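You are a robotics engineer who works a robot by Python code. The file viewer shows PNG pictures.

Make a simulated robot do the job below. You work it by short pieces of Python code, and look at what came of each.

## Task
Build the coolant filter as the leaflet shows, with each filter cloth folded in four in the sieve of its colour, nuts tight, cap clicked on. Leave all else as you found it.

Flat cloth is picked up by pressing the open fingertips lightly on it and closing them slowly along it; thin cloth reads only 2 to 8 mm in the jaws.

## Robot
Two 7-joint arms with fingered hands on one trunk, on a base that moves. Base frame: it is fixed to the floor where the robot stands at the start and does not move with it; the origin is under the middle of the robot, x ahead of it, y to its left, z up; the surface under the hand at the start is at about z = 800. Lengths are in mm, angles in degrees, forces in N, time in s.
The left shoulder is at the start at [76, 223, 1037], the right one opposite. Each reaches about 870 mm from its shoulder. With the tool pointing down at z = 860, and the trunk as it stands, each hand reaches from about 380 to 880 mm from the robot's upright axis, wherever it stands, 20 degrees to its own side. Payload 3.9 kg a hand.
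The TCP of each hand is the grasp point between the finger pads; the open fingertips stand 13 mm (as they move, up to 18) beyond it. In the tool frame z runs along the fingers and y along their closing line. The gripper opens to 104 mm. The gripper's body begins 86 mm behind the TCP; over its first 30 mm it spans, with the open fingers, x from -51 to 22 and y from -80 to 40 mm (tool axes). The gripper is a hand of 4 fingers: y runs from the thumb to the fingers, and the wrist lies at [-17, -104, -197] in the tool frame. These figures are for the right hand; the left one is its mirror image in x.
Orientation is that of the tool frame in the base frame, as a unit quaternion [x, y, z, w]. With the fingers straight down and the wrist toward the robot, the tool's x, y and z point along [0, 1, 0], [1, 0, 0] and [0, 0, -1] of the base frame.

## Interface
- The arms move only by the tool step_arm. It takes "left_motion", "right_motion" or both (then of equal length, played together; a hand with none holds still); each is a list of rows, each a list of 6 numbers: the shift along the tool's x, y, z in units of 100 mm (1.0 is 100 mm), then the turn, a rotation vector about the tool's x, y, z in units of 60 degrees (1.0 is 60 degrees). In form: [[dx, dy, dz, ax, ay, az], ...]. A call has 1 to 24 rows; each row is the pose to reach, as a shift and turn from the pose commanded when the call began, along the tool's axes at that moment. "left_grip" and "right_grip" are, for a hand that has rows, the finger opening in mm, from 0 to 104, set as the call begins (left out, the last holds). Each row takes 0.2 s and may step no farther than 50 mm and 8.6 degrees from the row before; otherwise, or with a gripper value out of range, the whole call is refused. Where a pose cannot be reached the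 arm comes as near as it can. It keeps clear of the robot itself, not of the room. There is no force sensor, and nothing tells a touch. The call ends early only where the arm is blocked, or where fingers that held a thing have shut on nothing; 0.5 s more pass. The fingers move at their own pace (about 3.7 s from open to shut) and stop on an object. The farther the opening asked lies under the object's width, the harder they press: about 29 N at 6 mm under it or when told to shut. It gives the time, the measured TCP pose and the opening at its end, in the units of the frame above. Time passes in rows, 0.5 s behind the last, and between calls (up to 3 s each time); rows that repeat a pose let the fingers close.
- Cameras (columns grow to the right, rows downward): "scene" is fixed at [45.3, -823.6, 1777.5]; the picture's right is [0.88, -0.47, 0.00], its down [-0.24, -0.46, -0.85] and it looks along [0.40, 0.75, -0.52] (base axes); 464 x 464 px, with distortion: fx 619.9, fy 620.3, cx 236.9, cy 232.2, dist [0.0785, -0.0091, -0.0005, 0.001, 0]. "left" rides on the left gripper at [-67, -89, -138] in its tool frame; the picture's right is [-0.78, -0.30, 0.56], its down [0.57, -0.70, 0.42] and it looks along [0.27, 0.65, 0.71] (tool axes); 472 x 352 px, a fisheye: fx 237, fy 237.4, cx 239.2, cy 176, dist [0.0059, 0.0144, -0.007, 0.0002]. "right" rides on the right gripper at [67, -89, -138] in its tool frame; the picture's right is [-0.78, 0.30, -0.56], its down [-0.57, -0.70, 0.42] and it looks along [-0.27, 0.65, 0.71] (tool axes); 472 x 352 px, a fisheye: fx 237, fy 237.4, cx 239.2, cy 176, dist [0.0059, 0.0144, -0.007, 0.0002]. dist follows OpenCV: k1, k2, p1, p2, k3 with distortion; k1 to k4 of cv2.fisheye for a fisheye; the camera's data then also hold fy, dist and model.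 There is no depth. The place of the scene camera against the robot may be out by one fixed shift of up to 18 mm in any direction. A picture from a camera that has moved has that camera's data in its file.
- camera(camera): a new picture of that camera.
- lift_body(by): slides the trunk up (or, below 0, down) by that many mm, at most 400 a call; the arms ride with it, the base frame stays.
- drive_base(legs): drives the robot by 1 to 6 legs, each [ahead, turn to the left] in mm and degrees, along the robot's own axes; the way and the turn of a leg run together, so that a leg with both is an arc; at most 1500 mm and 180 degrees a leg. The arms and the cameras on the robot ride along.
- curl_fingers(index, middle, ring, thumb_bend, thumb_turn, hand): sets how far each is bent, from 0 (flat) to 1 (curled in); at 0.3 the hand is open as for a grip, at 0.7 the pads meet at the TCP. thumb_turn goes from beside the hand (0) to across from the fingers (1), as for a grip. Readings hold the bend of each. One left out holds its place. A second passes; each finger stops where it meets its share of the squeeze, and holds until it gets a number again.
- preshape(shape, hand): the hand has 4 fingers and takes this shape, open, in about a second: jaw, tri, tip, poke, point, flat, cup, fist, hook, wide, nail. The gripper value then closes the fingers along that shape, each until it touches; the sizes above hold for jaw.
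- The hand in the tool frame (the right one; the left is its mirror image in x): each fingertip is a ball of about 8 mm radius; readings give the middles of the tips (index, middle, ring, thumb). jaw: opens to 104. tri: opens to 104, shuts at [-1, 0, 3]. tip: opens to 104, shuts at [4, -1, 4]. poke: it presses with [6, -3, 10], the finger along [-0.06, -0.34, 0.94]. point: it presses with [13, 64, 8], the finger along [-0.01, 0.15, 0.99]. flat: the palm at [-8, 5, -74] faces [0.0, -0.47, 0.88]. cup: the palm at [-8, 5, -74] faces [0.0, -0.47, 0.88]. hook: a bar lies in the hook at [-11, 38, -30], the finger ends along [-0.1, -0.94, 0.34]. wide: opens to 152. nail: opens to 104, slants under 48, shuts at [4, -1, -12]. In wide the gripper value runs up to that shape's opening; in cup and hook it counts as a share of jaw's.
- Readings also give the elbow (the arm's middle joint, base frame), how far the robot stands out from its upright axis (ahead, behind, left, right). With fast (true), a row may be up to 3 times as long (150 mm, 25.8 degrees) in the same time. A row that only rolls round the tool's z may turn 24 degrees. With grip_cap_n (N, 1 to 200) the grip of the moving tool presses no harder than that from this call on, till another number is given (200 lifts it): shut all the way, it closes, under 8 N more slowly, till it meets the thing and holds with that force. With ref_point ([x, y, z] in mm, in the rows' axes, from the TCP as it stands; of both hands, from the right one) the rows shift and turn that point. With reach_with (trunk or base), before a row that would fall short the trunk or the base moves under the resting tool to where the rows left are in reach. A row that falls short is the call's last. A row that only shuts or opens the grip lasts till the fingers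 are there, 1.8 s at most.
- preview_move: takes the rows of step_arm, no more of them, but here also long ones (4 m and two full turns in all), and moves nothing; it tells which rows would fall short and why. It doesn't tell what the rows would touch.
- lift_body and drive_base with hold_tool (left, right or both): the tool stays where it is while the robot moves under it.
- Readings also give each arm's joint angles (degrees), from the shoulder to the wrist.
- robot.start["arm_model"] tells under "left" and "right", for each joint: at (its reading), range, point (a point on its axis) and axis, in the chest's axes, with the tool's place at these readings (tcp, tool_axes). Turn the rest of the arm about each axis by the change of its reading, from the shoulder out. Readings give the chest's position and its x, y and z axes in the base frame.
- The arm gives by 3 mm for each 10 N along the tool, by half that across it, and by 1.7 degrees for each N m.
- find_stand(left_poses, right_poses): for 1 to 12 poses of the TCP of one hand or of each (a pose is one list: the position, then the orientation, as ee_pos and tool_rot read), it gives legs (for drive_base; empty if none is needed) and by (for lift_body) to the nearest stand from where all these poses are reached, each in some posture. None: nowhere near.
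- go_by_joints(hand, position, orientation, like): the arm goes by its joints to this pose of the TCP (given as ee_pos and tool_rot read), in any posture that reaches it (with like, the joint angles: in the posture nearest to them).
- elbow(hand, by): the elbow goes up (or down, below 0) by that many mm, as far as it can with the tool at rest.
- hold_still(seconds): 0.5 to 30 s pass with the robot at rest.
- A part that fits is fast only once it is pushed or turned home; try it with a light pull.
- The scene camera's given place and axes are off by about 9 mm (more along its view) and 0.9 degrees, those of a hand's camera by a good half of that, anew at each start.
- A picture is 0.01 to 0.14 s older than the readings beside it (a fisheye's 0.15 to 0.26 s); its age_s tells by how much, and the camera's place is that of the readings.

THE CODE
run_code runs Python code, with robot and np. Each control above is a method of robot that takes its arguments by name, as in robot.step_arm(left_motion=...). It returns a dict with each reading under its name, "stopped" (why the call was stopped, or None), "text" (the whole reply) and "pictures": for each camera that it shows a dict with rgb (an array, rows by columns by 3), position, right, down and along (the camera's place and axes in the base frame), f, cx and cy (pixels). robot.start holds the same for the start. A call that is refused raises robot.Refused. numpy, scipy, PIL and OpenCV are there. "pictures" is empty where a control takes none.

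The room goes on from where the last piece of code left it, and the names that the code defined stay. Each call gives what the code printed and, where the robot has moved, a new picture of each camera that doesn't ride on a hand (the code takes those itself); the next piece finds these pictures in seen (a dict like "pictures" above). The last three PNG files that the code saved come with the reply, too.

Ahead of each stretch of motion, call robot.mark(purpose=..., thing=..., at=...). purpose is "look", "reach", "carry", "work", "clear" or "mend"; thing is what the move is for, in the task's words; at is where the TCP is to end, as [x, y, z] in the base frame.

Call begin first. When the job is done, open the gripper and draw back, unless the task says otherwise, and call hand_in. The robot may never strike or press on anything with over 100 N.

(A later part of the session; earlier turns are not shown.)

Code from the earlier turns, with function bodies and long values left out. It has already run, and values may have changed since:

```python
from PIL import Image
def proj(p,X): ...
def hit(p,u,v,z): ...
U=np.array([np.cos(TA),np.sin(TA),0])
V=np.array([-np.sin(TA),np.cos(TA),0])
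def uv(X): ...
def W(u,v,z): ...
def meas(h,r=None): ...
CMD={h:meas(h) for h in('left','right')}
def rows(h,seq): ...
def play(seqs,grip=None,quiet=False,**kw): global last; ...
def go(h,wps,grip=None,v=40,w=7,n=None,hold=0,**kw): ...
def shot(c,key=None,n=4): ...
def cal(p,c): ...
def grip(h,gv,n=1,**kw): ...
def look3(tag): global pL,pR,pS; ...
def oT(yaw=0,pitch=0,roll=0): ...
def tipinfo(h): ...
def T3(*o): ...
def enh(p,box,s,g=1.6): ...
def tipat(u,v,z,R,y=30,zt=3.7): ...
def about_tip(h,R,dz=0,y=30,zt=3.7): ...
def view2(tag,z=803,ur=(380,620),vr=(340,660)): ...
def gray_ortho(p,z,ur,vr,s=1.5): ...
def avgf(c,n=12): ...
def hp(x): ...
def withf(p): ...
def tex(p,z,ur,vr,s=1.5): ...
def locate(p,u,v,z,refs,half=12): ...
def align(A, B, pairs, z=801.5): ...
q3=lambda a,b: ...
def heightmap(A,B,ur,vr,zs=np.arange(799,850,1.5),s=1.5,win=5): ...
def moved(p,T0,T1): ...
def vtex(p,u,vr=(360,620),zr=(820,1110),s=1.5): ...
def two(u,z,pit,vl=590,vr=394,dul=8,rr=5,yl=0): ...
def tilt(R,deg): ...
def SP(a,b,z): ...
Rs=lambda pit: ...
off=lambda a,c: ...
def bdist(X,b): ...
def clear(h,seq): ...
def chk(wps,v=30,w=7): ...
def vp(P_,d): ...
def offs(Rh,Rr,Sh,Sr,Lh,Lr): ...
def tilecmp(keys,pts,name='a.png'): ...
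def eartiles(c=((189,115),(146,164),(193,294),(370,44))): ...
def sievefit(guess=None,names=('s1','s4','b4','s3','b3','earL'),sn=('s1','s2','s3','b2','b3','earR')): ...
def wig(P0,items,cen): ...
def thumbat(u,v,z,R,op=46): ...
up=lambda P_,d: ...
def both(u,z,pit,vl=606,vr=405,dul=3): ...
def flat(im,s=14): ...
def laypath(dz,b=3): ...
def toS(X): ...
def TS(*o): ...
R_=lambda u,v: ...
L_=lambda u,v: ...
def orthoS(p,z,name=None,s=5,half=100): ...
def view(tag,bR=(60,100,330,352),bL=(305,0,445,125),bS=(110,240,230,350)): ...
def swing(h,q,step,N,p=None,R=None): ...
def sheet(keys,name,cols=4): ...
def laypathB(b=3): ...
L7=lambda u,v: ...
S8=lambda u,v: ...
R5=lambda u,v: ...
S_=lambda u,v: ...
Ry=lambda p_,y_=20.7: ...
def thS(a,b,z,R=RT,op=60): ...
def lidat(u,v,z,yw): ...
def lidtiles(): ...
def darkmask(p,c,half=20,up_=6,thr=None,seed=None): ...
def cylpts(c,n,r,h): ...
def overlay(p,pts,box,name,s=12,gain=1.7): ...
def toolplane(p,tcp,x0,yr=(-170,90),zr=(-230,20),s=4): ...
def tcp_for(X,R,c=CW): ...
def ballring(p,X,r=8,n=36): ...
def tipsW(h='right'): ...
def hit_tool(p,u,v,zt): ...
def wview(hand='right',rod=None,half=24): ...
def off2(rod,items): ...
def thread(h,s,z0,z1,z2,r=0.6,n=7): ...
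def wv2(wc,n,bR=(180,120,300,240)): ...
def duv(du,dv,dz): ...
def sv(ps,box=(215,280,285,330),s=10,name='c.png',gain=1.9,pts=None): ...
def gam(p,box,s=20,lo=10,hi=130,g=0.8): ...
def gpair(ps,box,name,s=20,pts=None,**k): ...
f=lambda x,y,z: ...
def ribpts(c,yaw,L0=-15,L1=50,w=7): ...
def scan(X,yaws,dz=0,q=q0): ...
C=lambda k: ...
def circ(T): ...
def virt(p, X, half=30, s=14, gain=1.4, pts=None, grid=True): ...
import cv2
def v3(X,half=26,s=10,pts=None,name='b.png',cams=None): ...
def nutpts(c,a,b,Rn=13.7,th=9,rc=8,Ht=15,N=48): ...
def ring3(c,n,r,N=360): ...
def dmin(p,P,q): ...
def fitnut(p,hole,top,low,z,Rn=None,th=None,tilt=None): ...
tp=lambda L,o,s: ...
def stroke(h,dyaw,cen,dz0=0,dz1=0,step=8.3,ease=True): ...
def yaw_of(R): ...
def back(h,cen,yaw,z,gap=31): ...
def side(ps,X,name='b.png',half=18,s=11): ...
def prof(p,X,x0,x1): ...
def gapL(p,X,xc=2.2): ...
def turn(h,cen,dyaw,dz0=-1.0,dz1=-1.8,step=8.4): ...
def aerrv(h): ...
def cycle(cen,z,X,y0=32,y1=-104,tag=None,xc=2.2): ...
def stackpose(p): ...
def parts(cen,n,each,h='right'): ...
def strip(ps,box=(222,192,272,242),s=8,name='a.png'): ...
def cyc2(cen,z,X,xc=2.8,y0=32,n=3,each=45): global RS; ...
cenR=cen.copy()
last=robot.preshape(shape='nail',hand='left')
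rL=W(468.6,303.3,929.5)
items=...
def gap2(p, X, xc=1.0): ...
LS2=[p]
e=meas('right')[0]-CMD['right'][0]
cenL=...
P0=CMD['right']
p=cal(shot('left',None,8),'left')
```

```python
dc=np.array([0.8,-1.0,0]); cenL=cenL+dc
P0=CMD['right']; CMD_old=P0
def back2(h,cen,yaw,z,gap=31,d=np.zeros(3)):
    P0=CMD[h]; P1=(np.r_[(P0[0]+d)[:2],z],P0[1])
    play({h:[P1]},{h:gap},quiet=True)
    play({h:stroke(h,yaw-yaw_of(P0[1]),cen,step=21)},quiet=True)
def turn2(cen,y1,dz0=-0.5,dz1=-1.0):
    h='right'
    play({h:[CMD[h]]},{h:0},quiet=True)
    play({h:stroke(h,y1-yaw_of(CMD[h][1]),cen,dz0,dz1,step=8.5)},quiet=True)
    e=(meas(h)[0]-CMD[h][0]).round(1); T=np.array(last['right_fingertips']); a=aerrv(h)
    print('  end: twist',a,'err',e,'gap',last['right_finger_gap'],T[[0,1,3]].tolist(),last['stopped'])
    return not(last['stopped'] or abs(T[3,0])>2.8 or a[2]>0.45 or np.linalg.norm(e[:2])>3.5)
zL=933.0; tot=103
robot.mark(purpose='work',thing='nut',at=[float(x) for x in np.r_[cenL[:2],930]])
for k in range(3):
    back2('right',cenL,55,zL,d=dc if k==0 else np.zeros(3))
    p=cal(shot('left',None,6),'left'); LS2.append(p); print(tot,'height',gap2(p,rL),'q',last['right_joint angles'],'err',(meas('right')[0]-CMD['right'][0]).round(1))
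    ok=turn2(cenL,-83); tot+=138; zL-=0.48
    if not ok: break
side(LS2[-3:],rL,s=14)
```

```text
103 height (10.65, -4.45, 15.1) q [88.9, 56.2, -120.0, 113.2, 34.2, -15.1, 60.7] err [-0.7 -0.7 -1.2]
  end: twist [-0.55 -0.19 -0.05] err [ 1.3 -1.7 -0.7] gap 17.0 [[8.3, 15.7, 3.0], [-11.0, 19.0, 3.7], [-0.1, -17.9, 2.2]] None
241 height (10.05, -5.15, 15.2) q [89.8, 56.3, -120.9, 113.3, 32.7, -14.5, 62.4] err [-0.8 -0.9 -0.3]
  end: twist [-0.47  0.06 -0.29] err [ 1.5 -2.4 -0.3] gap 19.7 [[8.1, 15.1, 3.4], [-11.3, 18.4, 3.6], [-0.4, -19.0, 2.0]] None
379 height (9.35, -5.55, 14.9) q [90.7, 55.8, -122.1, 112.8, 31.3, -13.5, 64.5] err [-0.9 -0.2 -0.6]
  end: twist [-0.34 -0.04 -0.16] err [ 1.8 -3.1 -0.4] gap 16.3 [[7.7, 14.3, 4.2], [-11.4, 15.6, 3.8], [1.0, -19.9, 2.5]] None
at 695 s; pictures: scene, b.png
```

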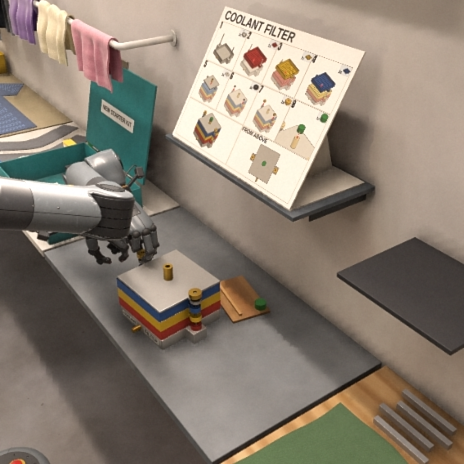

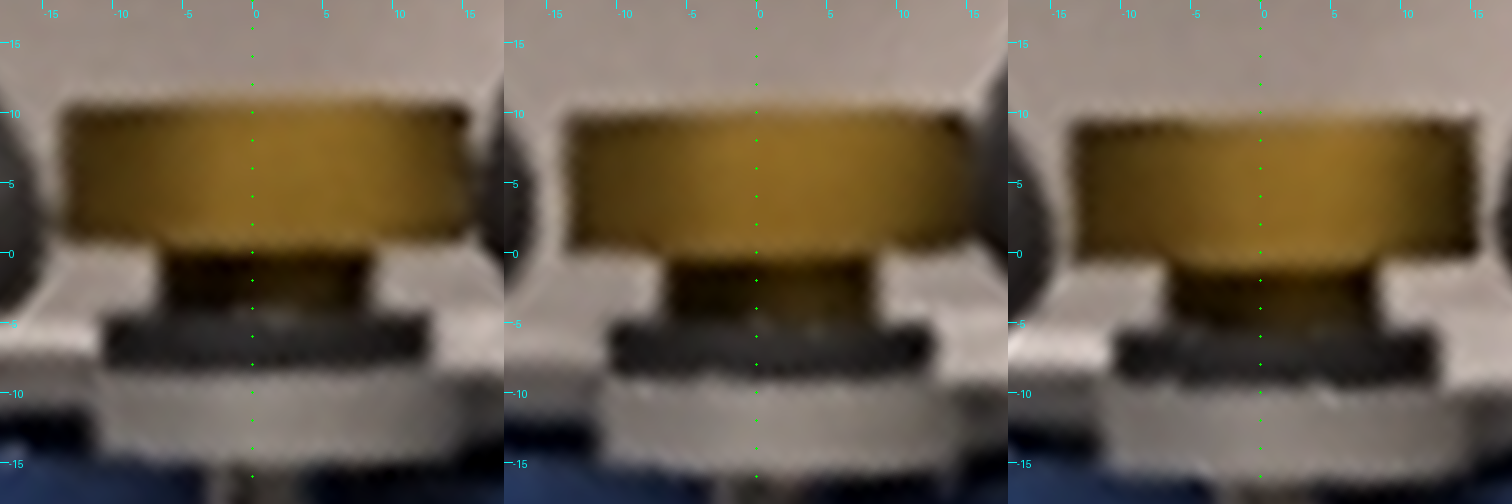

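```python
cT=np.array([-1.5,0.2,0])
def poseAt(cen,yaw,z,corr):
    R=oT(yaw); f=(55-yaw)/138; p=cen-R@cT+corr*f; return (np.r_[p[:2],z],R)
def arc(cen,y1,z0,z1,corr,step,ease=True):
    y0=yaw_of(CMD['right'][1]); N=int(np.ceil(abs(y1-y0)/step))+(1 if ease else 0)
    w=np.r_[0.5,np.ones(N-2),0.5] if ease else np.ones(N); f=np.cumsum(w)/w.sum()
    return [poseAt(cen,y0+(y1-y0)*x,z0+(z1-z0)*x,corr) for x in f]
def back3(cen,y,z,corr,gap=31):
    play({'right':[poseAt(cen,yaw_of(CMD['right'][1]),z,corr)]},{'right':gap},quiet=True)
    try: play({'right':arc(cen,y,z,z,corr,20)},quiet=True)
    except robot.Refused as e: print('refused'); play({'right':arc(cen,y,z,z,corr,8.4)},quiet=True)
def shut(): play({'right':[CMD['right']]},{'right':0},quiet=True)
def turn3(cen,y1,corr,dz0=-0.2,dz1=-0.7,ease=True):
    h='right'; z=CMD[h][0][2]
    play({h:arc(cen,y1,z+dz0,z+dz1,corr,8.45,ease)},quiet=True)
    e=(meas(h)[0]-CMD[h][0]).round(1); T=np.array(last['right_fingertips']); a=aerrv(h)
    print('  yaw',round(y1),'twist',a,'err',e,'gap',last['right_finger_gap'],T[[0,1,3]].tolist(),last['stopped'])
    return not(last['stopped'] or abs(T[3,0])>2.8 or a[2]>0.45 or np.linalg.norm(e[:2])>3.5)
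corrL=np.array([1.9,-1.9,0])
print(poseAt(cenL,-83,0,0*corrL)[0],CMD['right'][0])
for k in range(4):
    back3(cenL,55,zL,corrL)
    p=cal(shot('left',None,6),'left'); LS2.append(p); print(tot,'height',gap2(p,rL))
    shut(); ok=turn3(cenL,-83,corrL); tot+=138; zL-=0.55
    if not ok: break
side(LS2[-3:],rL,s=14)
```

```text
[426.0671638  364.54836169   0.        ] [426.0671638  364.54836169 931.04      ]
517 height (8.45, -6.65, 15.1)
  yaw -83 twist [-0.68 -0.09 -0.29] err [ 0.6 -1.8 -0.3] gap 14.6 [[8.2, 12.9, 3.8], [-11.3, 16.1, 3.8], [0.0, -19.4, 3.9]] None
655 height (8.35, -6.55, 14.9)
  yaw -83 twist [-0.47  0.06 -0.05] err [ 0.5 -1.8 -1. ] gap 17.3 [[7.3, 13.5, 3.3], [-11.1, 15.5, 4.6], [-0.3, -20.5, 2.2]] None
793 height (7.75, -2.05, 9.8)
  yaw -83 twist [-0.57 -0.07 -0.16] err [ 0.3 -1.3 -0.2] gap 16.0 [[7.5, 14.3, 4.3], [-10.8, 16.2, 4.0], [1.1, -19.8, 2.8]] None
931 height (7.55, -2.05, 9.6)
  yaw -83 twist [-0.45 -0.06 -0.41] err [ 0.8 -1.5 -0.6] gap 18.0 [[8.0, 13.0, 2.8], [-11.2, 16.0, 2.8], [3.2, -19.3, 2.3]] None
at 731 s; pictures: scene, b.png
```

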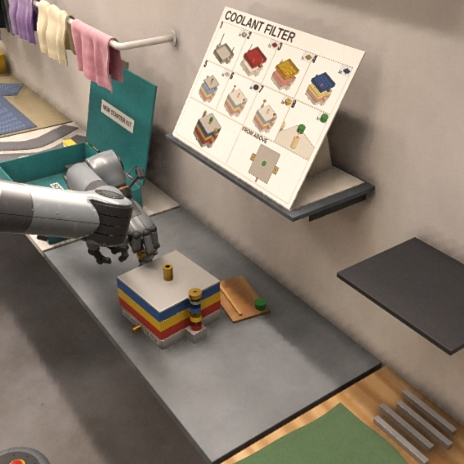

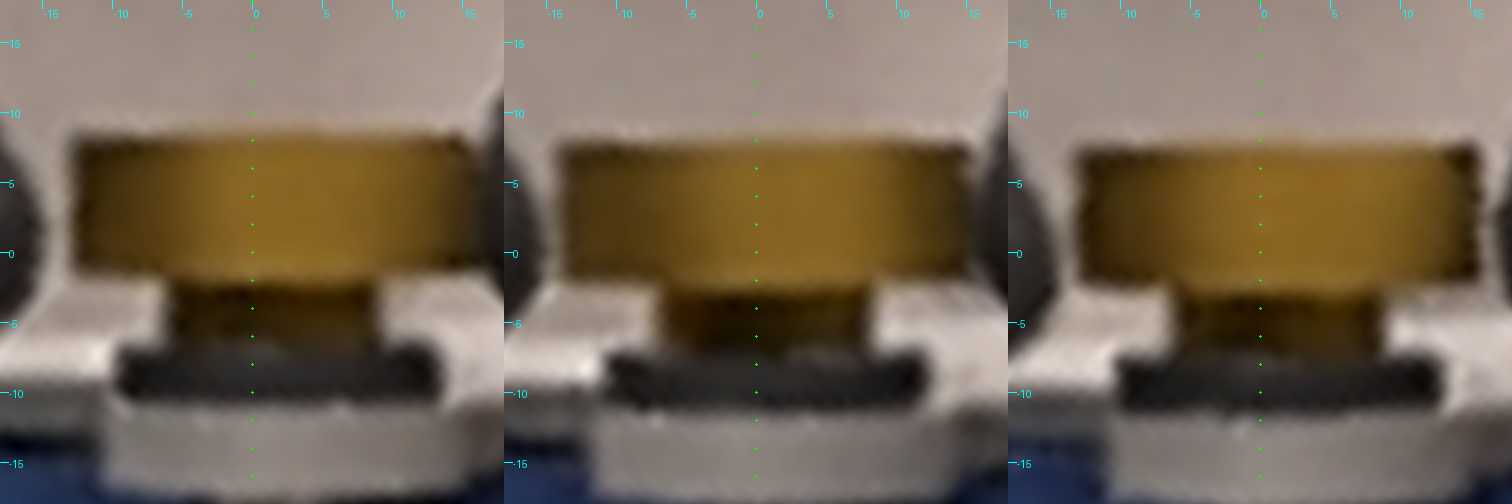

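```python
back3(cenL,55,zL+0.6,corrL)
p=cal(shot('left',None,8),'left'); LS2.append(p); print(tot,'height',gap2(p,rL))
shut(); print(last['right_fingertips'])
RS=[cal(shot('right',None,6),'right')]
def tight(cen,corr,ys,lim=-3.0):
    for y in ys:
        turn3(cen,y,corr,0,-0.1,ease=False); RS.append(cal(shot('right',None,6),'right'))
        T=np.array(last['right_fingertips']); e=meas('right')[0]-CMD['right'][0]
        if last['stopped'] or T[3,0]<lim or aerrv('right')[2]>0.42 or np.linalg.norm(e[:2])>3.2: return True
    return False
print(tight(cenL,corrL,[21,-13,-47,-81]))
strip(RS[-4:]); p=cal(shot('left',None,8),'left'); LS2.append(p); side(LS2[-2:],rL,s=14)
```

```text
1069 height (6.95, -2.05, 9.0)
[[8.5, 13.1, 3.9], [-11.0, 15.5, 3.8], [-29.3, -7.1, -58.9], [0.1, -21.3, 3.0]]
  yaw 21 twist [ 0.2  -0.12  0.36] err [-1.4  3.2 -0.7] gap 13.3 [[7.9, 9.3, 2.9], [-10.8, 17.2, 4.8], [-4.4, -20.1, 3.1]] None
True
at 737 s; pictures: scene, a.png, b.png
```

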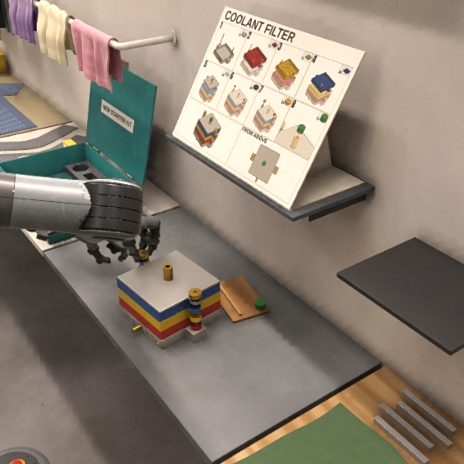

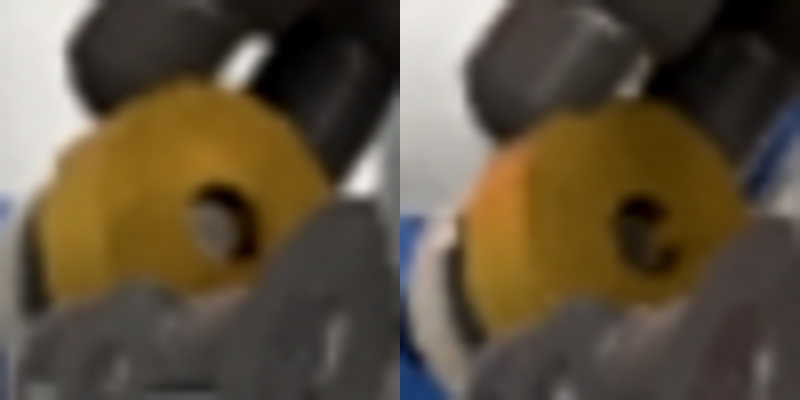

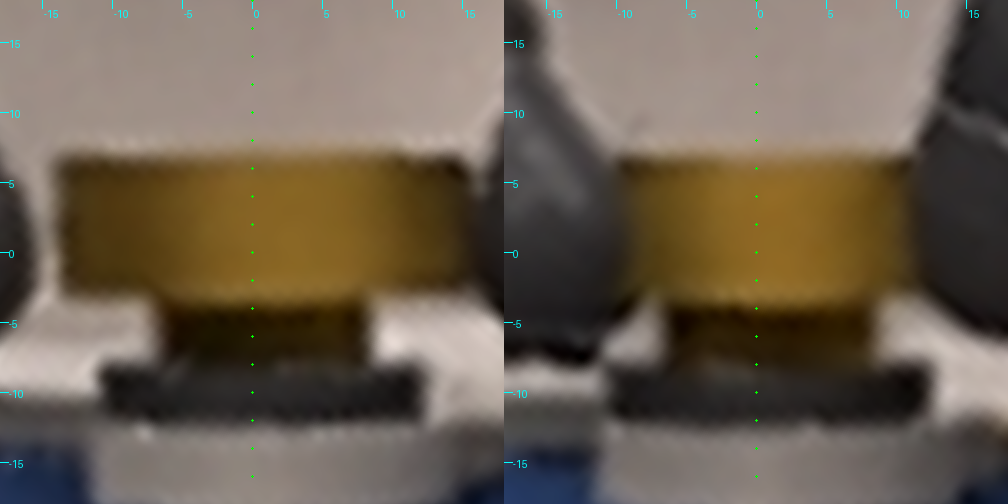

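```python
def topview(p,c,half=18,s=16):
    g=(np.arange(2*half*s)+.5)/s-half; A,B=np.meshgrid(g,g); P=np.array(c)+A[...,None]*(-V)+B[...,None]*(-U)
    q=proj(p,P.reshape(-1,3)).reshape(*A.shape,2).astype(np.float32)
    return cv2.remap(p['rgb'].astype(np.float32),q[...,0],q[...,1],cv2.INTER_CUBIC)
def nutangle(p,hole,z,show=None):
    c=hit(p,*hole,z); th=np.radians(np.arange(0,360,2.)); rr=np.arange(11.5,17.0,0.1)
    for it in range(3):
        P=c+rr[None,:,None]*(np.cos(th)[:,None,None]*U+np.sin(th)[:,None,None]*V)
        q=proj(p,P.reshape(-1,3)).reshape(len(th),len(rr),2).astype(np.float32)
        I=cv2.remap(p['rgb'].astype(np.float32),q[...,0],q[...,1],cv2.INTER_CUBIC); I=cv2.GaussianBlur(I,(0,0),sigmaX=2.5,sigmaY=0.8)
        G=np.linalg.norm(np.gradient(I,axis=1),axis=2); k=G[:,3:-3].argmax(1)+3; r=rr[k]; w=G[np.arange(len(th)),k]
        inn=I[np.arange(len(th)),np.maximum(k-10,0)]; ok=(inn[:,0]>1.6*inn[:,2])&(w>np.percentile(w,15))&(k>4)&(k<len(rr)-5)
        A=np.c_[np.ones(len(th)),np.cos(th),np.sin(th),np.cos(2*th),np.sin(2*th),np.cos(3*th),np.sin(3*th),np.cos(12*th),np.sin(12*th)]
        for j in range(4):
            x=np.linalg.lstsq(np.r_[A[ok],np.diag([0,0,0,1,1,2,2,0,0])],np.r_[r[ok],np.zeros(9)],rcond=None)[0]; res=r-A@x; ok2=ok&(abs(res)<0.45); ok=ok2 if ok2.sum()>30 else ok
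        c=c+x[1]*U+x[2]*V
    return round(float(np.degrees(np.arctan2(x[8],x[7]))/12%30),1),round(float(np.hypot(x[7],x[8])),2),int(ok.sum()),round(float(x[0]),1),uv(c)
print(nutangle(C('R175'),(249.5,216),934.5),nutangle(C('R177'),(249.5,216),934),nutangle(C('R182'),(244.9,212.2),931.2),nutangle(C('R166'),(234.5,219.9),823))
grip('right',32,n=1); print(last['right_fingertips'])
pA=cal(shot('right','R200',12),'right'); strip([pA],s=14)
t,R=meas('right'); print(uv(t))
```

```text
(25.8, 0.14, 84, 13.9, array([488. , 103.8, 934.5])) (26.5, 0.22, 89, 14.0, array([488.1, 103.4, 934. ])) (17.9, 0.21, 117, 14.4, array([489.2, 102.1, 931.2])) (18.0, 0.13, 79, 14.5, array([643.9, 148.7, 823. ]))
right p=[424.4 364.3 929.6] uv=[467.2 307.4 929.6] err=[ 0.2 -0.4 -0.3] aerr=0.3 gap=33.3 q=[74.8, 55.5, -105.1, 118.5, 23.5, -48.4, 90.4] elbow=[268.9, -6.2, 1279.9]
[[9.2, 24.5, 4.1], [-10.7, 23.8, 3.8], [-29.8, -7.3, -55.0], [0.6, -24.4, 2.7]]
[467.2 307.4 929.6]
at 739 s; pictures: scene, a.png
```

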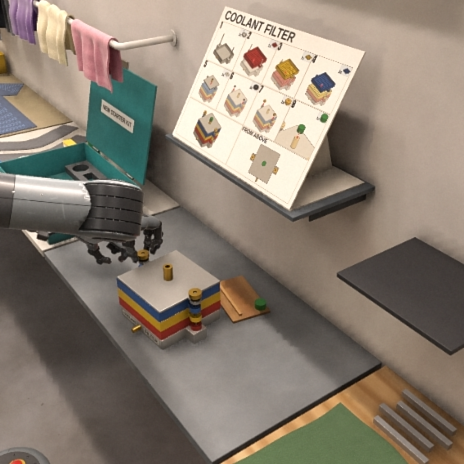

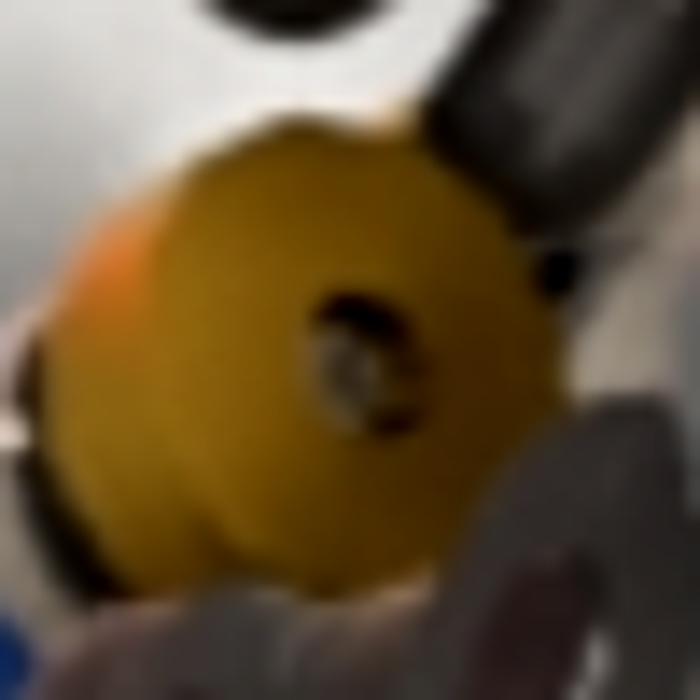

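```python
a0=nutangle(pA,(247.9,217.6),932.0); print(a0)
t,R=meas('right'); cn=W(*a0[4]); ct=R.T@(cn-t); print(ct.round(1))
def recentre(cen,cn):
    t,R=meas('right'); d=cn-(t+R@np.array([-1.6,0.8,0])); d[2]=0; return cen+d
cenL=recentre(cenL,cn); print(uv(cenL))
def snug(cen,corr,z,y0,y1,zt):
    P=poseAt(cen,y0,z,corr)
    if abs(yaw_of(CMD['right'][1])-y0)>1: play({'right':arc(cen,y0,z,z,corr,14)},quiet=True)
    play({'right':[P]},{'right':0},quiet=True); print('shut',np.array(last['right_fingertips'])[[0,1,3]].tolist(),(meas('right')[0]-CMD['right'][0]).round(1))
    turn3(cen,y1,corr,0,0,ease=False); pb=cal(shot('right',None,4),'right')
    play({'right':[CMD['right']]},{'right':32},quiet=True)
    p=cal(shot('right',None,12),'right'); t,R=meas('right')
    a=nutangle(p,proj(p,np.r_[(t+R@np.array([-1.6,0.8,0]))[:2],zt])[0],zt); print(a); return a,p,pb
a1,pB,pb=snug(cenL,corrL,930.2,21,-7,932.0)
strip([pA,pb,pB],s=10)
```

```text
(2.5, 0.08, 99, 13.8, array([467.4, 306.7, 932. ]))
[-0.7 -0.1 -2.4]
[466.3 307.6 933.8]
shut [[7.7, 16.5, 4.9], [-10.9, 19.6, 4.1], [-0.3, -21.5, 3.0]] [-0.1 -0.5 -0.4]
  yaw -7 twist [-0.32 -0.    0.35] err [-0.5  5.2 -1.2] gap 15.6 [[8.2, 10.2, 2.8], [-10.8, 19.1, 3.6], [-1.6, -16.7, 1.9]] None
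(0.2, 0.1, 91, 14.1, array([467.6, 304.4, 932. ]))
at 742 s; pictures: scene, a.png
```

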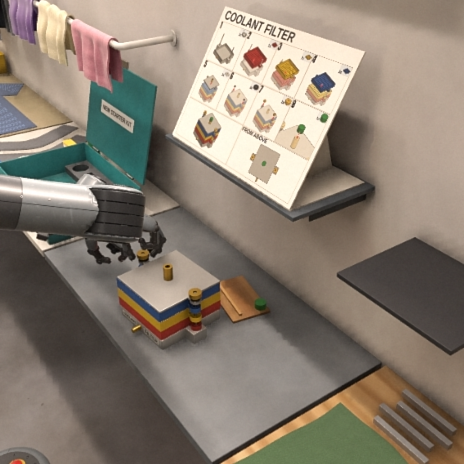

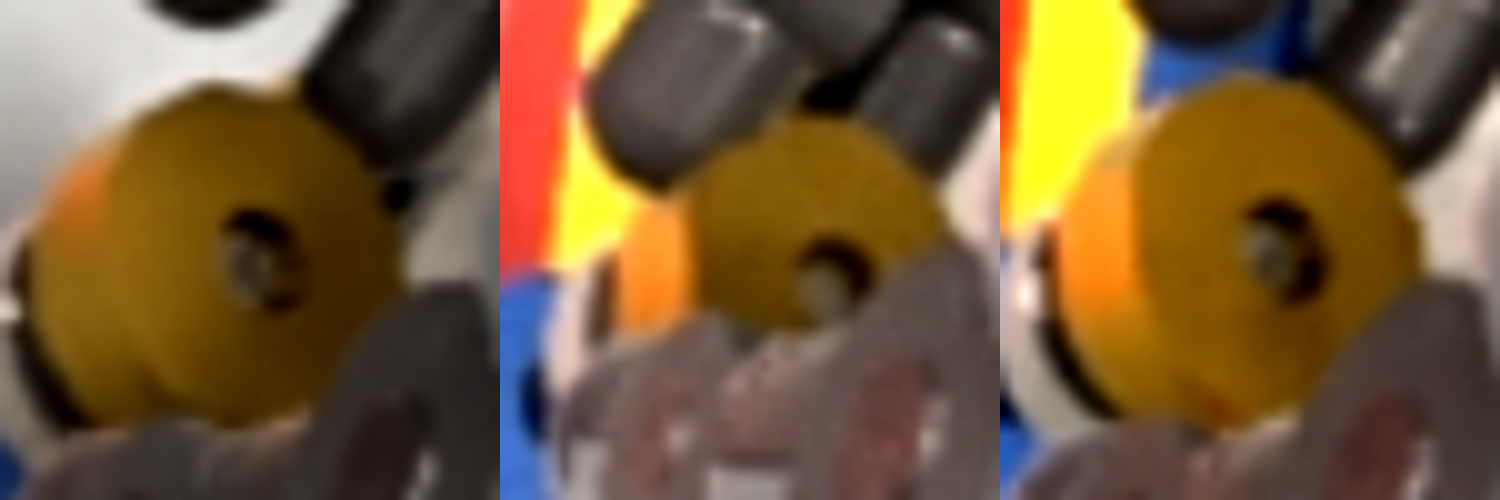

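```python
P0=CMD['right']
GR=poseAt(cenR,22,930.0,np.zeros(3))
wps=[up(P0,16),(W(478,262,966),oT(0)),(W(484,200,972),oT(8)),(W(488,135,964),oT(17)),up(GR,20)]
chk({'right':wps},v=26)
robot.mark(purpose='reach',thing='nut',at=[float(x) for x in GR[0]])
go('right',wps,v=26)
look3('201'); pR=cal(shot('right','R201',10),'right'); pL=cal(shot('left','L201',8),'left')
Image.fromarray(enh(pL,(170,0,400,190),5)).save('a.png')
strip([pR],box=(200,190,270,260),s=12,name='b.png')
print(proj(pR,np.r_[cenR[:2],931.2]))
```

```text
right close: {}
10 rows; every row is in reach
right fingertips at the last pose, as now bent (base frame): [[487.0, 185.0, 946.0], [497.0, 168.0, 946.0], [480.0, 136.0, 1005.0], [449.0, 154.0, 947.0]]
right p=[470.7 166.2 950.3] uv=[488.  105.  950.3] err=[-0.7  0.3  0.3] aerr=0.3 gap=33.0 q=[73.1, 85.0, -107.5, 119.5, 33.0, -24.2, 65.9] elbow=[171.1, -105.0, 1331.0]
[[232.54759099 223.6208479 ]]
at 745 s; pictures: scene, a.png, b.png
```

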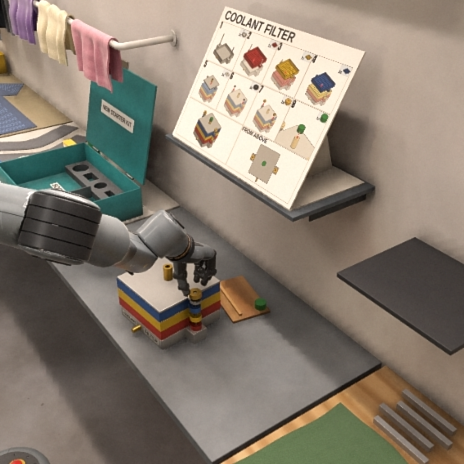

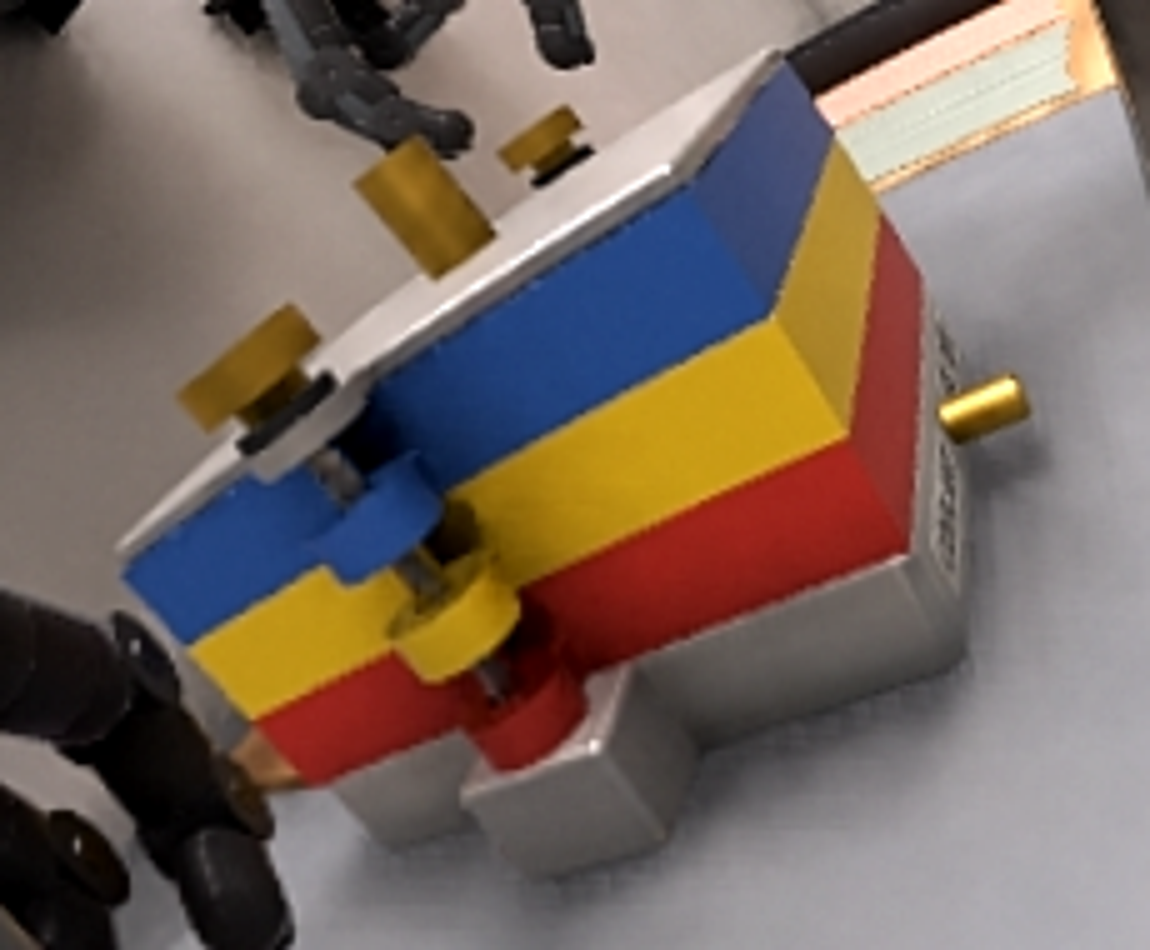

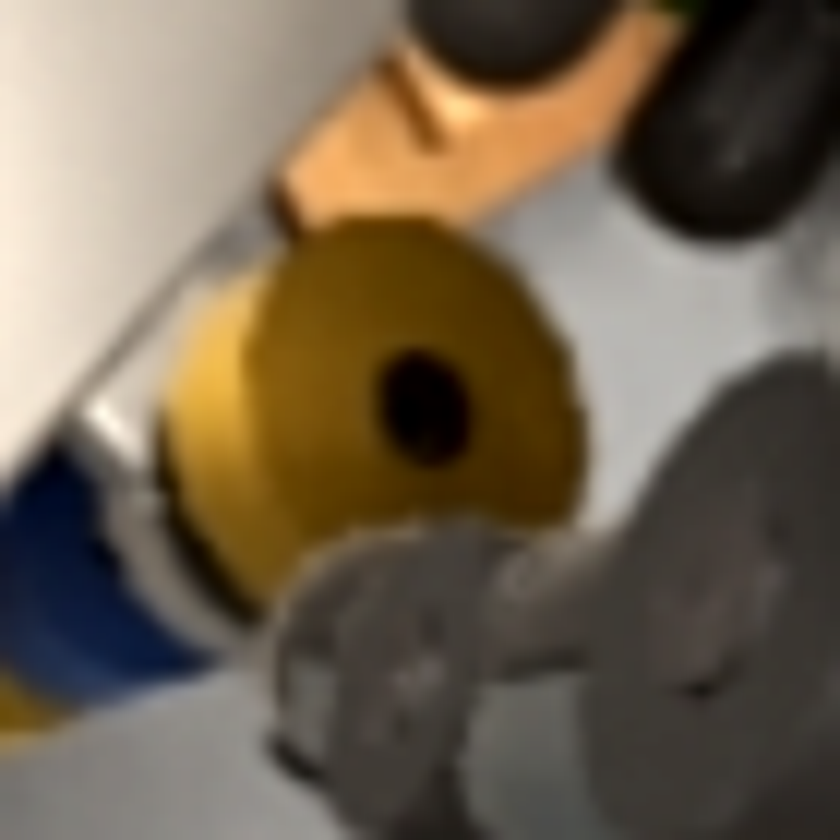

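```python
b0=nutangle(pR,(234.8,223.5),931.6); print(b0)
cenR2=recentre(cenR,W(*b0[4])); print(uv(cenR2)); Z=np.zeros(3)
GR=poseAt(cenR2,22,929.8,Z)
robot.mark(purpose='work',thing='nut',at=[float(x) for x in GR[0]])
go('right',[up(GR,10),GR],v=7)
pA=cal(shot('right',None,12),'right'); t,R=meas('right')
b0=nutangle(pA,proj(pA,np.r_[(t+R@np.array([-1.6,0.8,0]))[:2],931.6])[0],931.6); print(b0)
b1,pB,pb=snug(cenR2,Z,929.8,22,-5,931.6)
strip([pA,pb,pB],s=10)
```

```text
(9.1, 0.11, 119, 14.0, array([491.3, 102.6, 931.6]))
[491.3 102.1 929.1]
right p=[473.1 165.2 929.7] uv=[490.3 103.7 929.7] err=[-0.4  0.3 -0.1] aerr=0.3 gap=33.0 q=[69.2, 82.7, -105.9, 116.5, 29.1, -23.1, 68.4] elbow=[176.9, -103.1, 1316.8]
(16.8, 0.14, 83, 13.7, array([489.8, 103.9, 931.6]))
shut [[7.7, 16.0, 3.2], [-10.6, 18.1, 2.9], [0.6, -20.1, 2.1]] [-1.2  0.2 -0.4]
  yaw -5 twist [ 0.09 -0.24  0.21] err [-0.9  2.  -0.5] gap 15.6 [[8.0, 14.2, 4.2], [-11.3, 16.4, 4.1], [-4.2, -20.7, 2.3]] None
(3.6, 0.06, 78, 13.5, array([490.9, 103. , 931.6]))
at 750 s; pictures: scene, a.png
```

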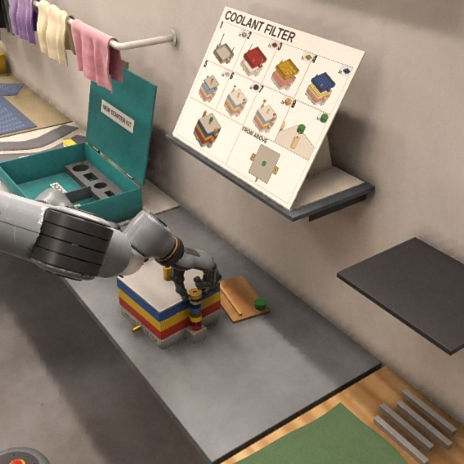

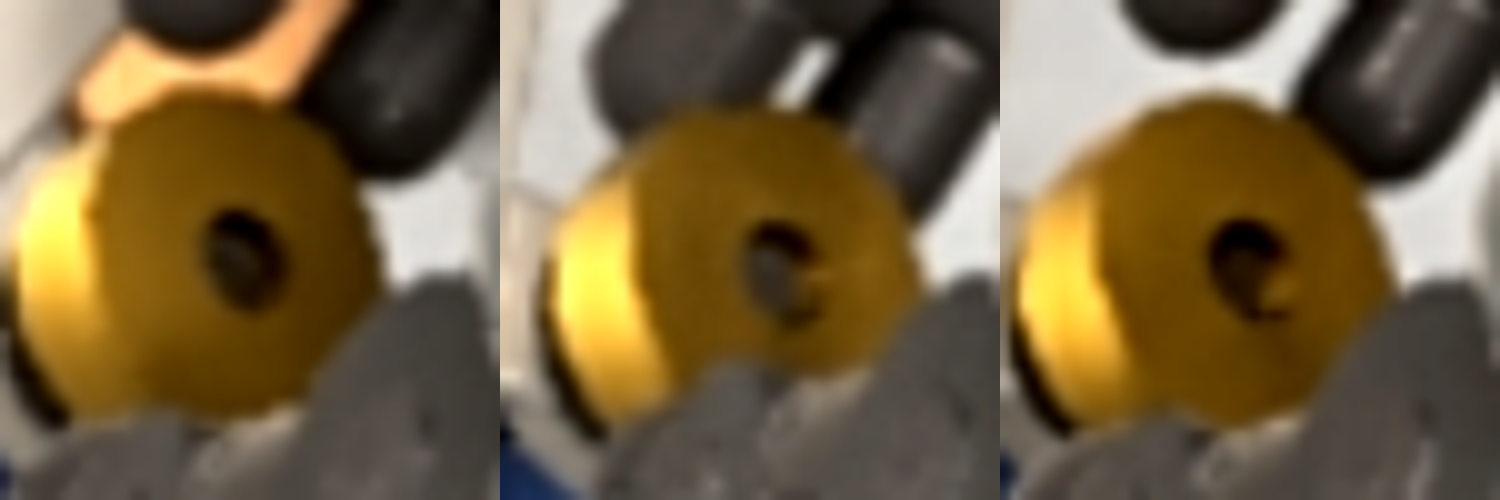

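```python
def outline(p,hole,z):
    c=hit(p,*hole,z); th=np.radians(np.arange(0,360,2.)); rr=np.arange(11.5,17.0,0.05)
    for it in range(3):
        P=c+rr[None,:,None]*(np.cos(th)[:,None,None]*U+np.sin(th)[:,None,None]*V)
        q=proj(p,P.reshape(-1,3)).reshape(len(th),len(rr),2).astype(np.float32)
        from scipy.ndimage import map_coordinates
        I=np.stack([map_coordinates(p['rgb'][...,ch].astype(float),[q[...,1],q[...,0]],order=3) for ch in range(3)],-1); I=cv2.GaussianBlur(I,(0,0),sigmaX=5,sigmaY=0.5)
        G=np.linalg.norm(np.gradient(I,axis=1),axis=2); k=G[:,6:-6].argmax(1)+6; r=rr[k]; w=G[np.arange(len(th)),k]
        inn=I[np.arange(len(th)),np.maximum(k-20,0)]; ok=(inn[:,0]>1.6*inn[:,2])&(w>np.percentile(w,15))&(k>8)&(k<len(rr)-9)
        A=np.c_[np.ones(len(th)),np.cos(th),np.sin(th),np.cos(2*th),np.sin(2*th),np.cos(3*th),np.sin(3*th)]
        for j in range(4):
            x=np.linalg.lstsq(np.r_[A[ok],np.diag([0,0,0,1,1,2,2])],np.r_[r[ok],np.zeros(7)],rcond=None)[0]; res=r-A@x; ok2=ok&(abs(res)<0.6); ok=ok2 if ok2.sum()>30 else ok
        c=c+x[1]*U+x[2]*V
    return th,res,ok
def spec(p,hole,z):
    th,res,ok=outline(p,hole,z); return {n:round(float(2*abs(np.mean(res[ok]*np.exp(1j*n*th[ok])))),2) for n in range(8,21)}
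for a in ((C('R148'),(201.3,159.3),822.5),(C('R182'),(244.9,212.2),931.2),(C('R201'),(234.8,223.5),931.6),(C('R166'),(234.5,219.9),823)): print(spec(*a))
ims=[Image.fromarray(np.clip(topview(p,hit(p,*h,z),18,11)*1.8,0,255).astype(np.uint8)) for p,h,z in ((C('R148'),(201.3,159.3),822.5),(C('R201'),(234.8,223.5),931.6),(pA,(245.8,217.3),931.6),(pB,(247,218.5),931.6))]
o=Image.new('RGB',(396*4,396))
for k,im in enumerate(ims): o.paste(im,(k*396,0))
o.save('a.png')
```

```text
{8: 0.04, 9: 0.01, 10: 0.04, 11: 0.08, 12: 0.17, 13: 0.02, 14: 0.04, 15: 0.03, 16: 0.06, 17: 0.03, 18: 0.02, 19: 0.04, 20: 0.05}
{8: 0.1, 9: 0.11, 10: 0.04, 11: 0.06, 12: 0.12, 13: 0.05, 14: 0.04, 15: 0.03, 16: 0.03, 17: 0.05, 18: 0.11, 19: 0.02, 20: 0.06}
{8: 0.09, 9: 0.04, 10: 0.03, 11: 0.1, 12: 0.1, 13: 0.05, 14: 0.09, 15: 0.04, 16: 0.09, 17: 0.02, 18: 0.05, 19: 0.01, 20: 0.01}
{8: 0.01, 9: 0.14, 10: 0.07, 11: 0.11, 12: 0.08, 13: 0.07, 14: 0.07, 15: 0.05, 16: 0.05, 17: 0.1, 18: 0.1, 19: 0.06, 20: 0.05}
at 750 s; pictures: a.png
```

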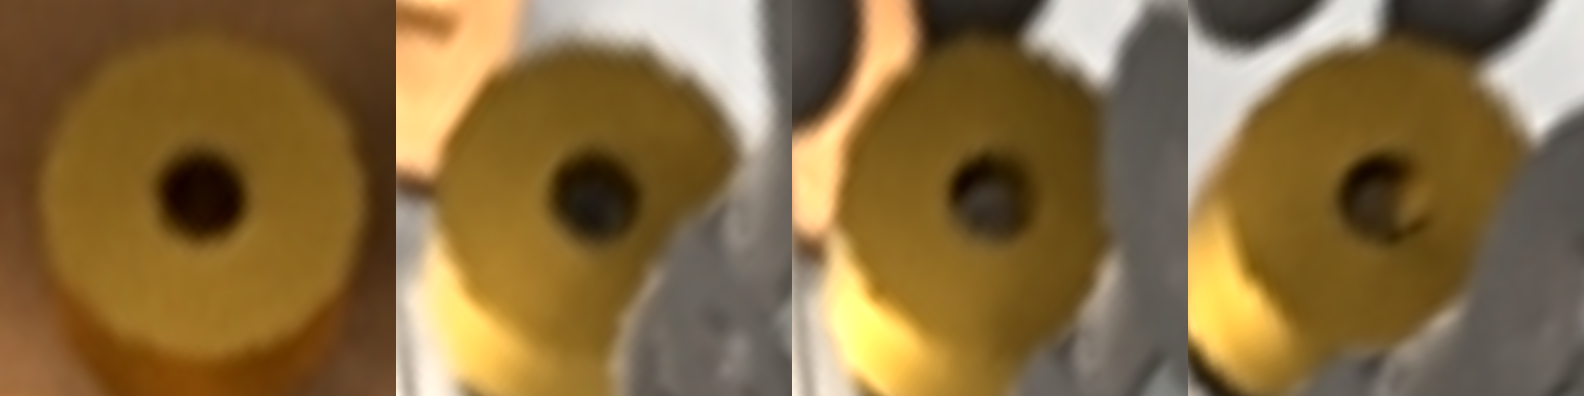

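```python
cenR2=recentre(cenR2,W(*b1[4])); 
play({'right':[poseAt(cenR2,-5,929.8,Z)]},{'right':0},quiet=True)
e0=meas('right')[0]-CMD['right'][0]; T0=np.array(last['right_fingertips']); print('shut',T0[[0,1,3]].tolist(),e0.round(1))
RS=[cal(shot('right',None,3),'right')]
for y in (-22,-38,-54,-70,-86):
    turn3(cenR2,y,Z,0,0,ease=False); RS.append(cal(shot('right',None,3),'right'))
    e=meas('right')[0]-CMD['right'][0]-e0; T=np.array(last['right_fingertips'])
    if np.linalg.norm(e[:2])>3.3 or np.abs(T-T0)[[0,1],1].max()>4.5 or T[3,0]<-6.5 or last['stopped']: print('resists'); break
strip(RS[-4:])
p=cal(shot('left',None,6),'left'); Image.fromarray(enh(p,(170,0,400,190),5)).save('b.png')
```

```text
shut [[8.0, 16.5, 4.8], [-10.7, 18.3, 4.9], [-0.4, -23.2, 2.6]] [0.9 0.5 0.6]
  yaw -22 twist [ 0.07 -0.09  0.41] err [-0.3  1.6 -0.2] gap 18.0 [[7.7, 16.2, 2.8], [-10.8, 17.6, 4.0], [-3.9, -19.8, 2.5]] None
  yaw -38 twist [ 0.06 -0.1   0.8 ] err [ 1.9  3.4 -0.3] gap 17.7 [[8.2, 13.7, 2.7], [-10.8, 17.6, 4.0], [-0.3, -17.7, 2.3]] None
  yaw -54 twist [-0.02 -0.26  0.39] err [ 2.5  3.  -0.1] gap 17.3 [[8.2, 13.7, 2.7], [-10.9, 18.7, 4.1], [-1.1, -18.8, 2.3]] None
  yaw -70 twist [-0.17 -0.28  0.58] err [ 3.   1.9 -0.2] gap 16.7 [[8.0, 12.3, 3.1], [-10.9, 18.7, 4.1], [-2.4, -17.0, 2.0]] None
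  yaw -86 twist [-0.24  0.09  0.18] err [ 3.2 -0.8  0. ] gap 16.3 [[7.1, 7.8, 1.7], [-10.9, 18.7, 4.1], [5.9, -11.2, 0.2]] None
resists
at 755 s; pictures: scene, a.png, b.png
```

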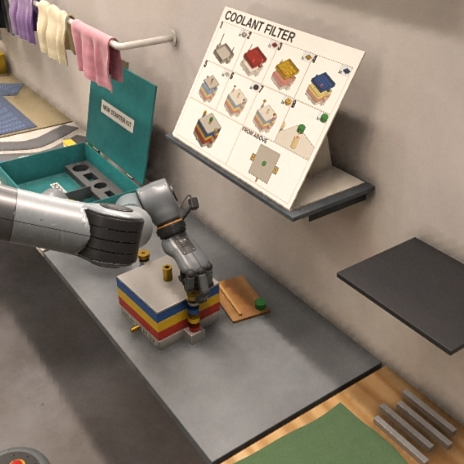

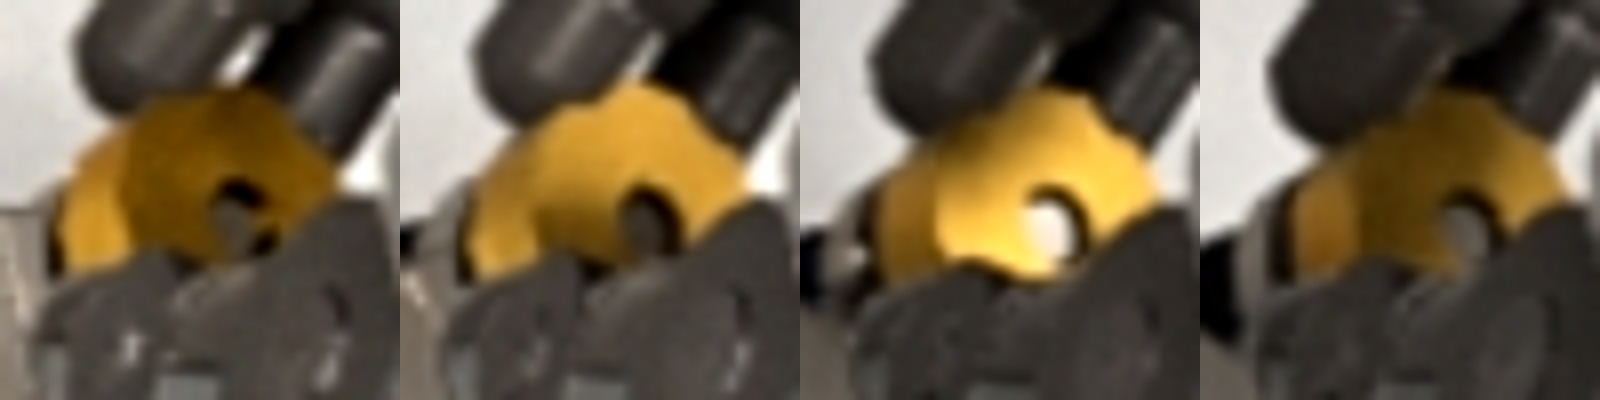

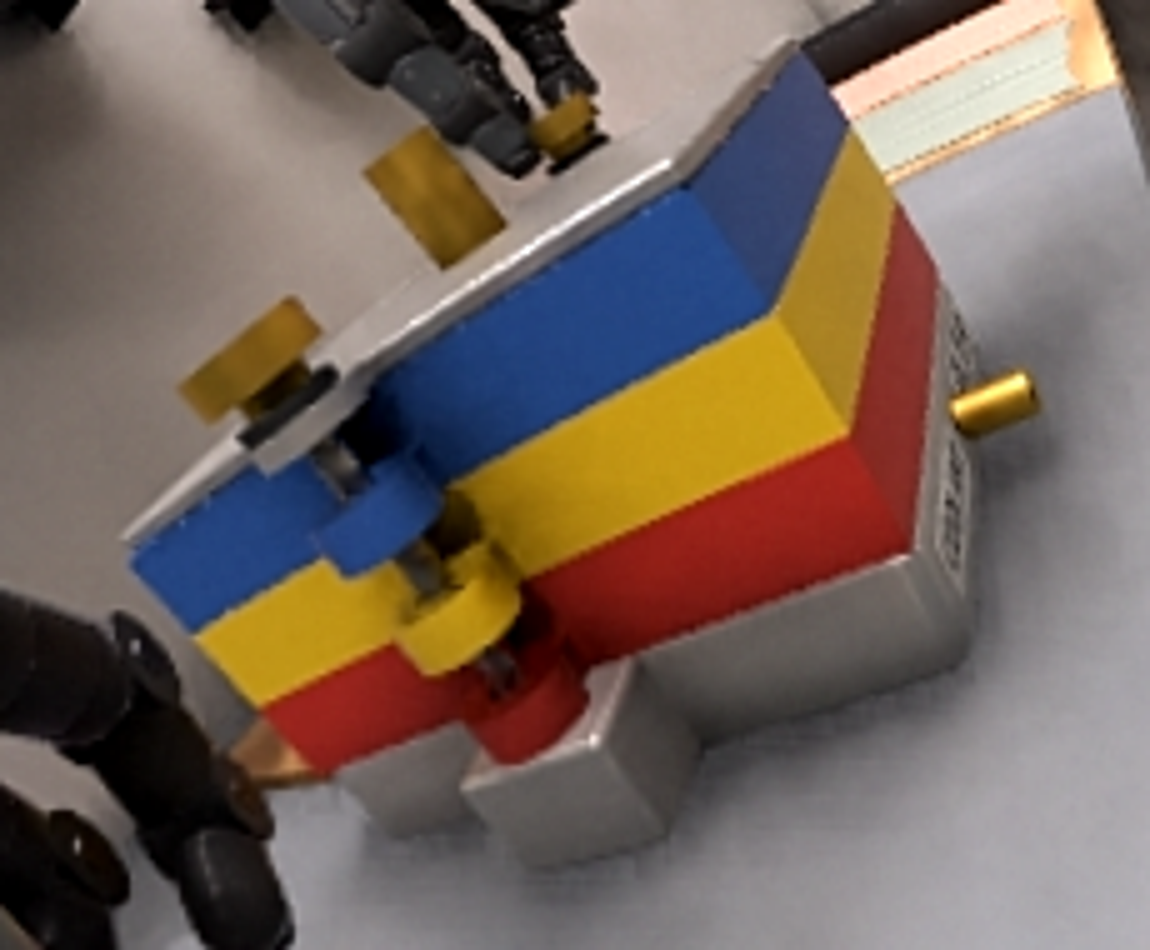

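```python
P0=CMD['right']
robot.mark(purpose='clear',thing='nut',at=[float(x) for x in P0[0]+[0,0,18]])
play({'right':[P0]},{'right':36},quiet=True)
GLn=poseAt(cenL,30,929.6,corrL)
wps=[up(P0,18),(W(486,140,964),oT(-58)),(W(479,205,973),oT(-20)),(W(471,275,965),oT(15)),up(GLn,20)]
chk({'right':wps},v=26,w=8)
robot.mark(purpose='reach',thing='nut',at=[float(x) for x in GLn[0]])
go('right',wps,v=26,w=8)
look3('202'); pR=cal(shot('right','R202',8),'right'); pL=cal(shot('left','L202',8),'left')
Image.fromarray(enh(pL,(170,0,400,190),5)).save('a.png')
strip([pR],box=(200,190,270,260),s=12,name='b.png')
print(proj(pR,np.r_[cenL[:2],931.8]))
```

```text
right close: {('flange', 'noz'): -11, ('knuckle', 'rodR'): 6, ('knuckle', 'stack'): -11, ('thumbbase', 'rodR'): 16, ('thumbbase', 'stack'): -26, ('flange', 'rodR'): 17, ('flange', 'stack'): -42, ('wrist', 'noz'): -37, ('cam', 'stack'): -26, ('wrist', 'stack'): -52, ('knuckle', 'table'): -34, ('flange', 'rodL'): 7, ('thumbbase', 'table'): -26, ('flange', 'table'): -42, ('cam', 'table'): -26, ('wrist', 'table'): -52, ('knuckle', 'rodL'): -1, ('thumbbase', 'rodL'): 7}
85 rows; right hand would fall short: row 5, 6, 7, 8, 9, 10, 11, 12, 13, 14, 15, 16, 17, 18, 19, 20, 21, 22 (row 5: the arm is stretched; short by 3.0 mm and 0.0 degrees; another posture of the arm reaches the last pose; with reach_with the robot looks for a place from which the rows are in reach)
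right fingertips at the last pose, as now bent (base frame): [[438.0, 388.0, 945.0], [450.0, 372.0, 945.0], [435.0, 337.0, 1003.0], [401.0, 350.0, 946.0]]
STOPPED stopped in row 8 (right hand): the arm was blocked; the commanded pose is now the measured one
right p=[483.4 170.3 923.8] uv=[501.1 107.5 923.8] err=[0. 0. 0.] aerr=0.0 gap=38.4 q=[62.8, 55.8, -85.8, 105.9, 52.7, -96.8, 150.0] elbow=[253.0, -20.1, 1241.0]
[[151.76715109 481.64517018]]
at 759 s; pictures: scene, a.png, b.png
```

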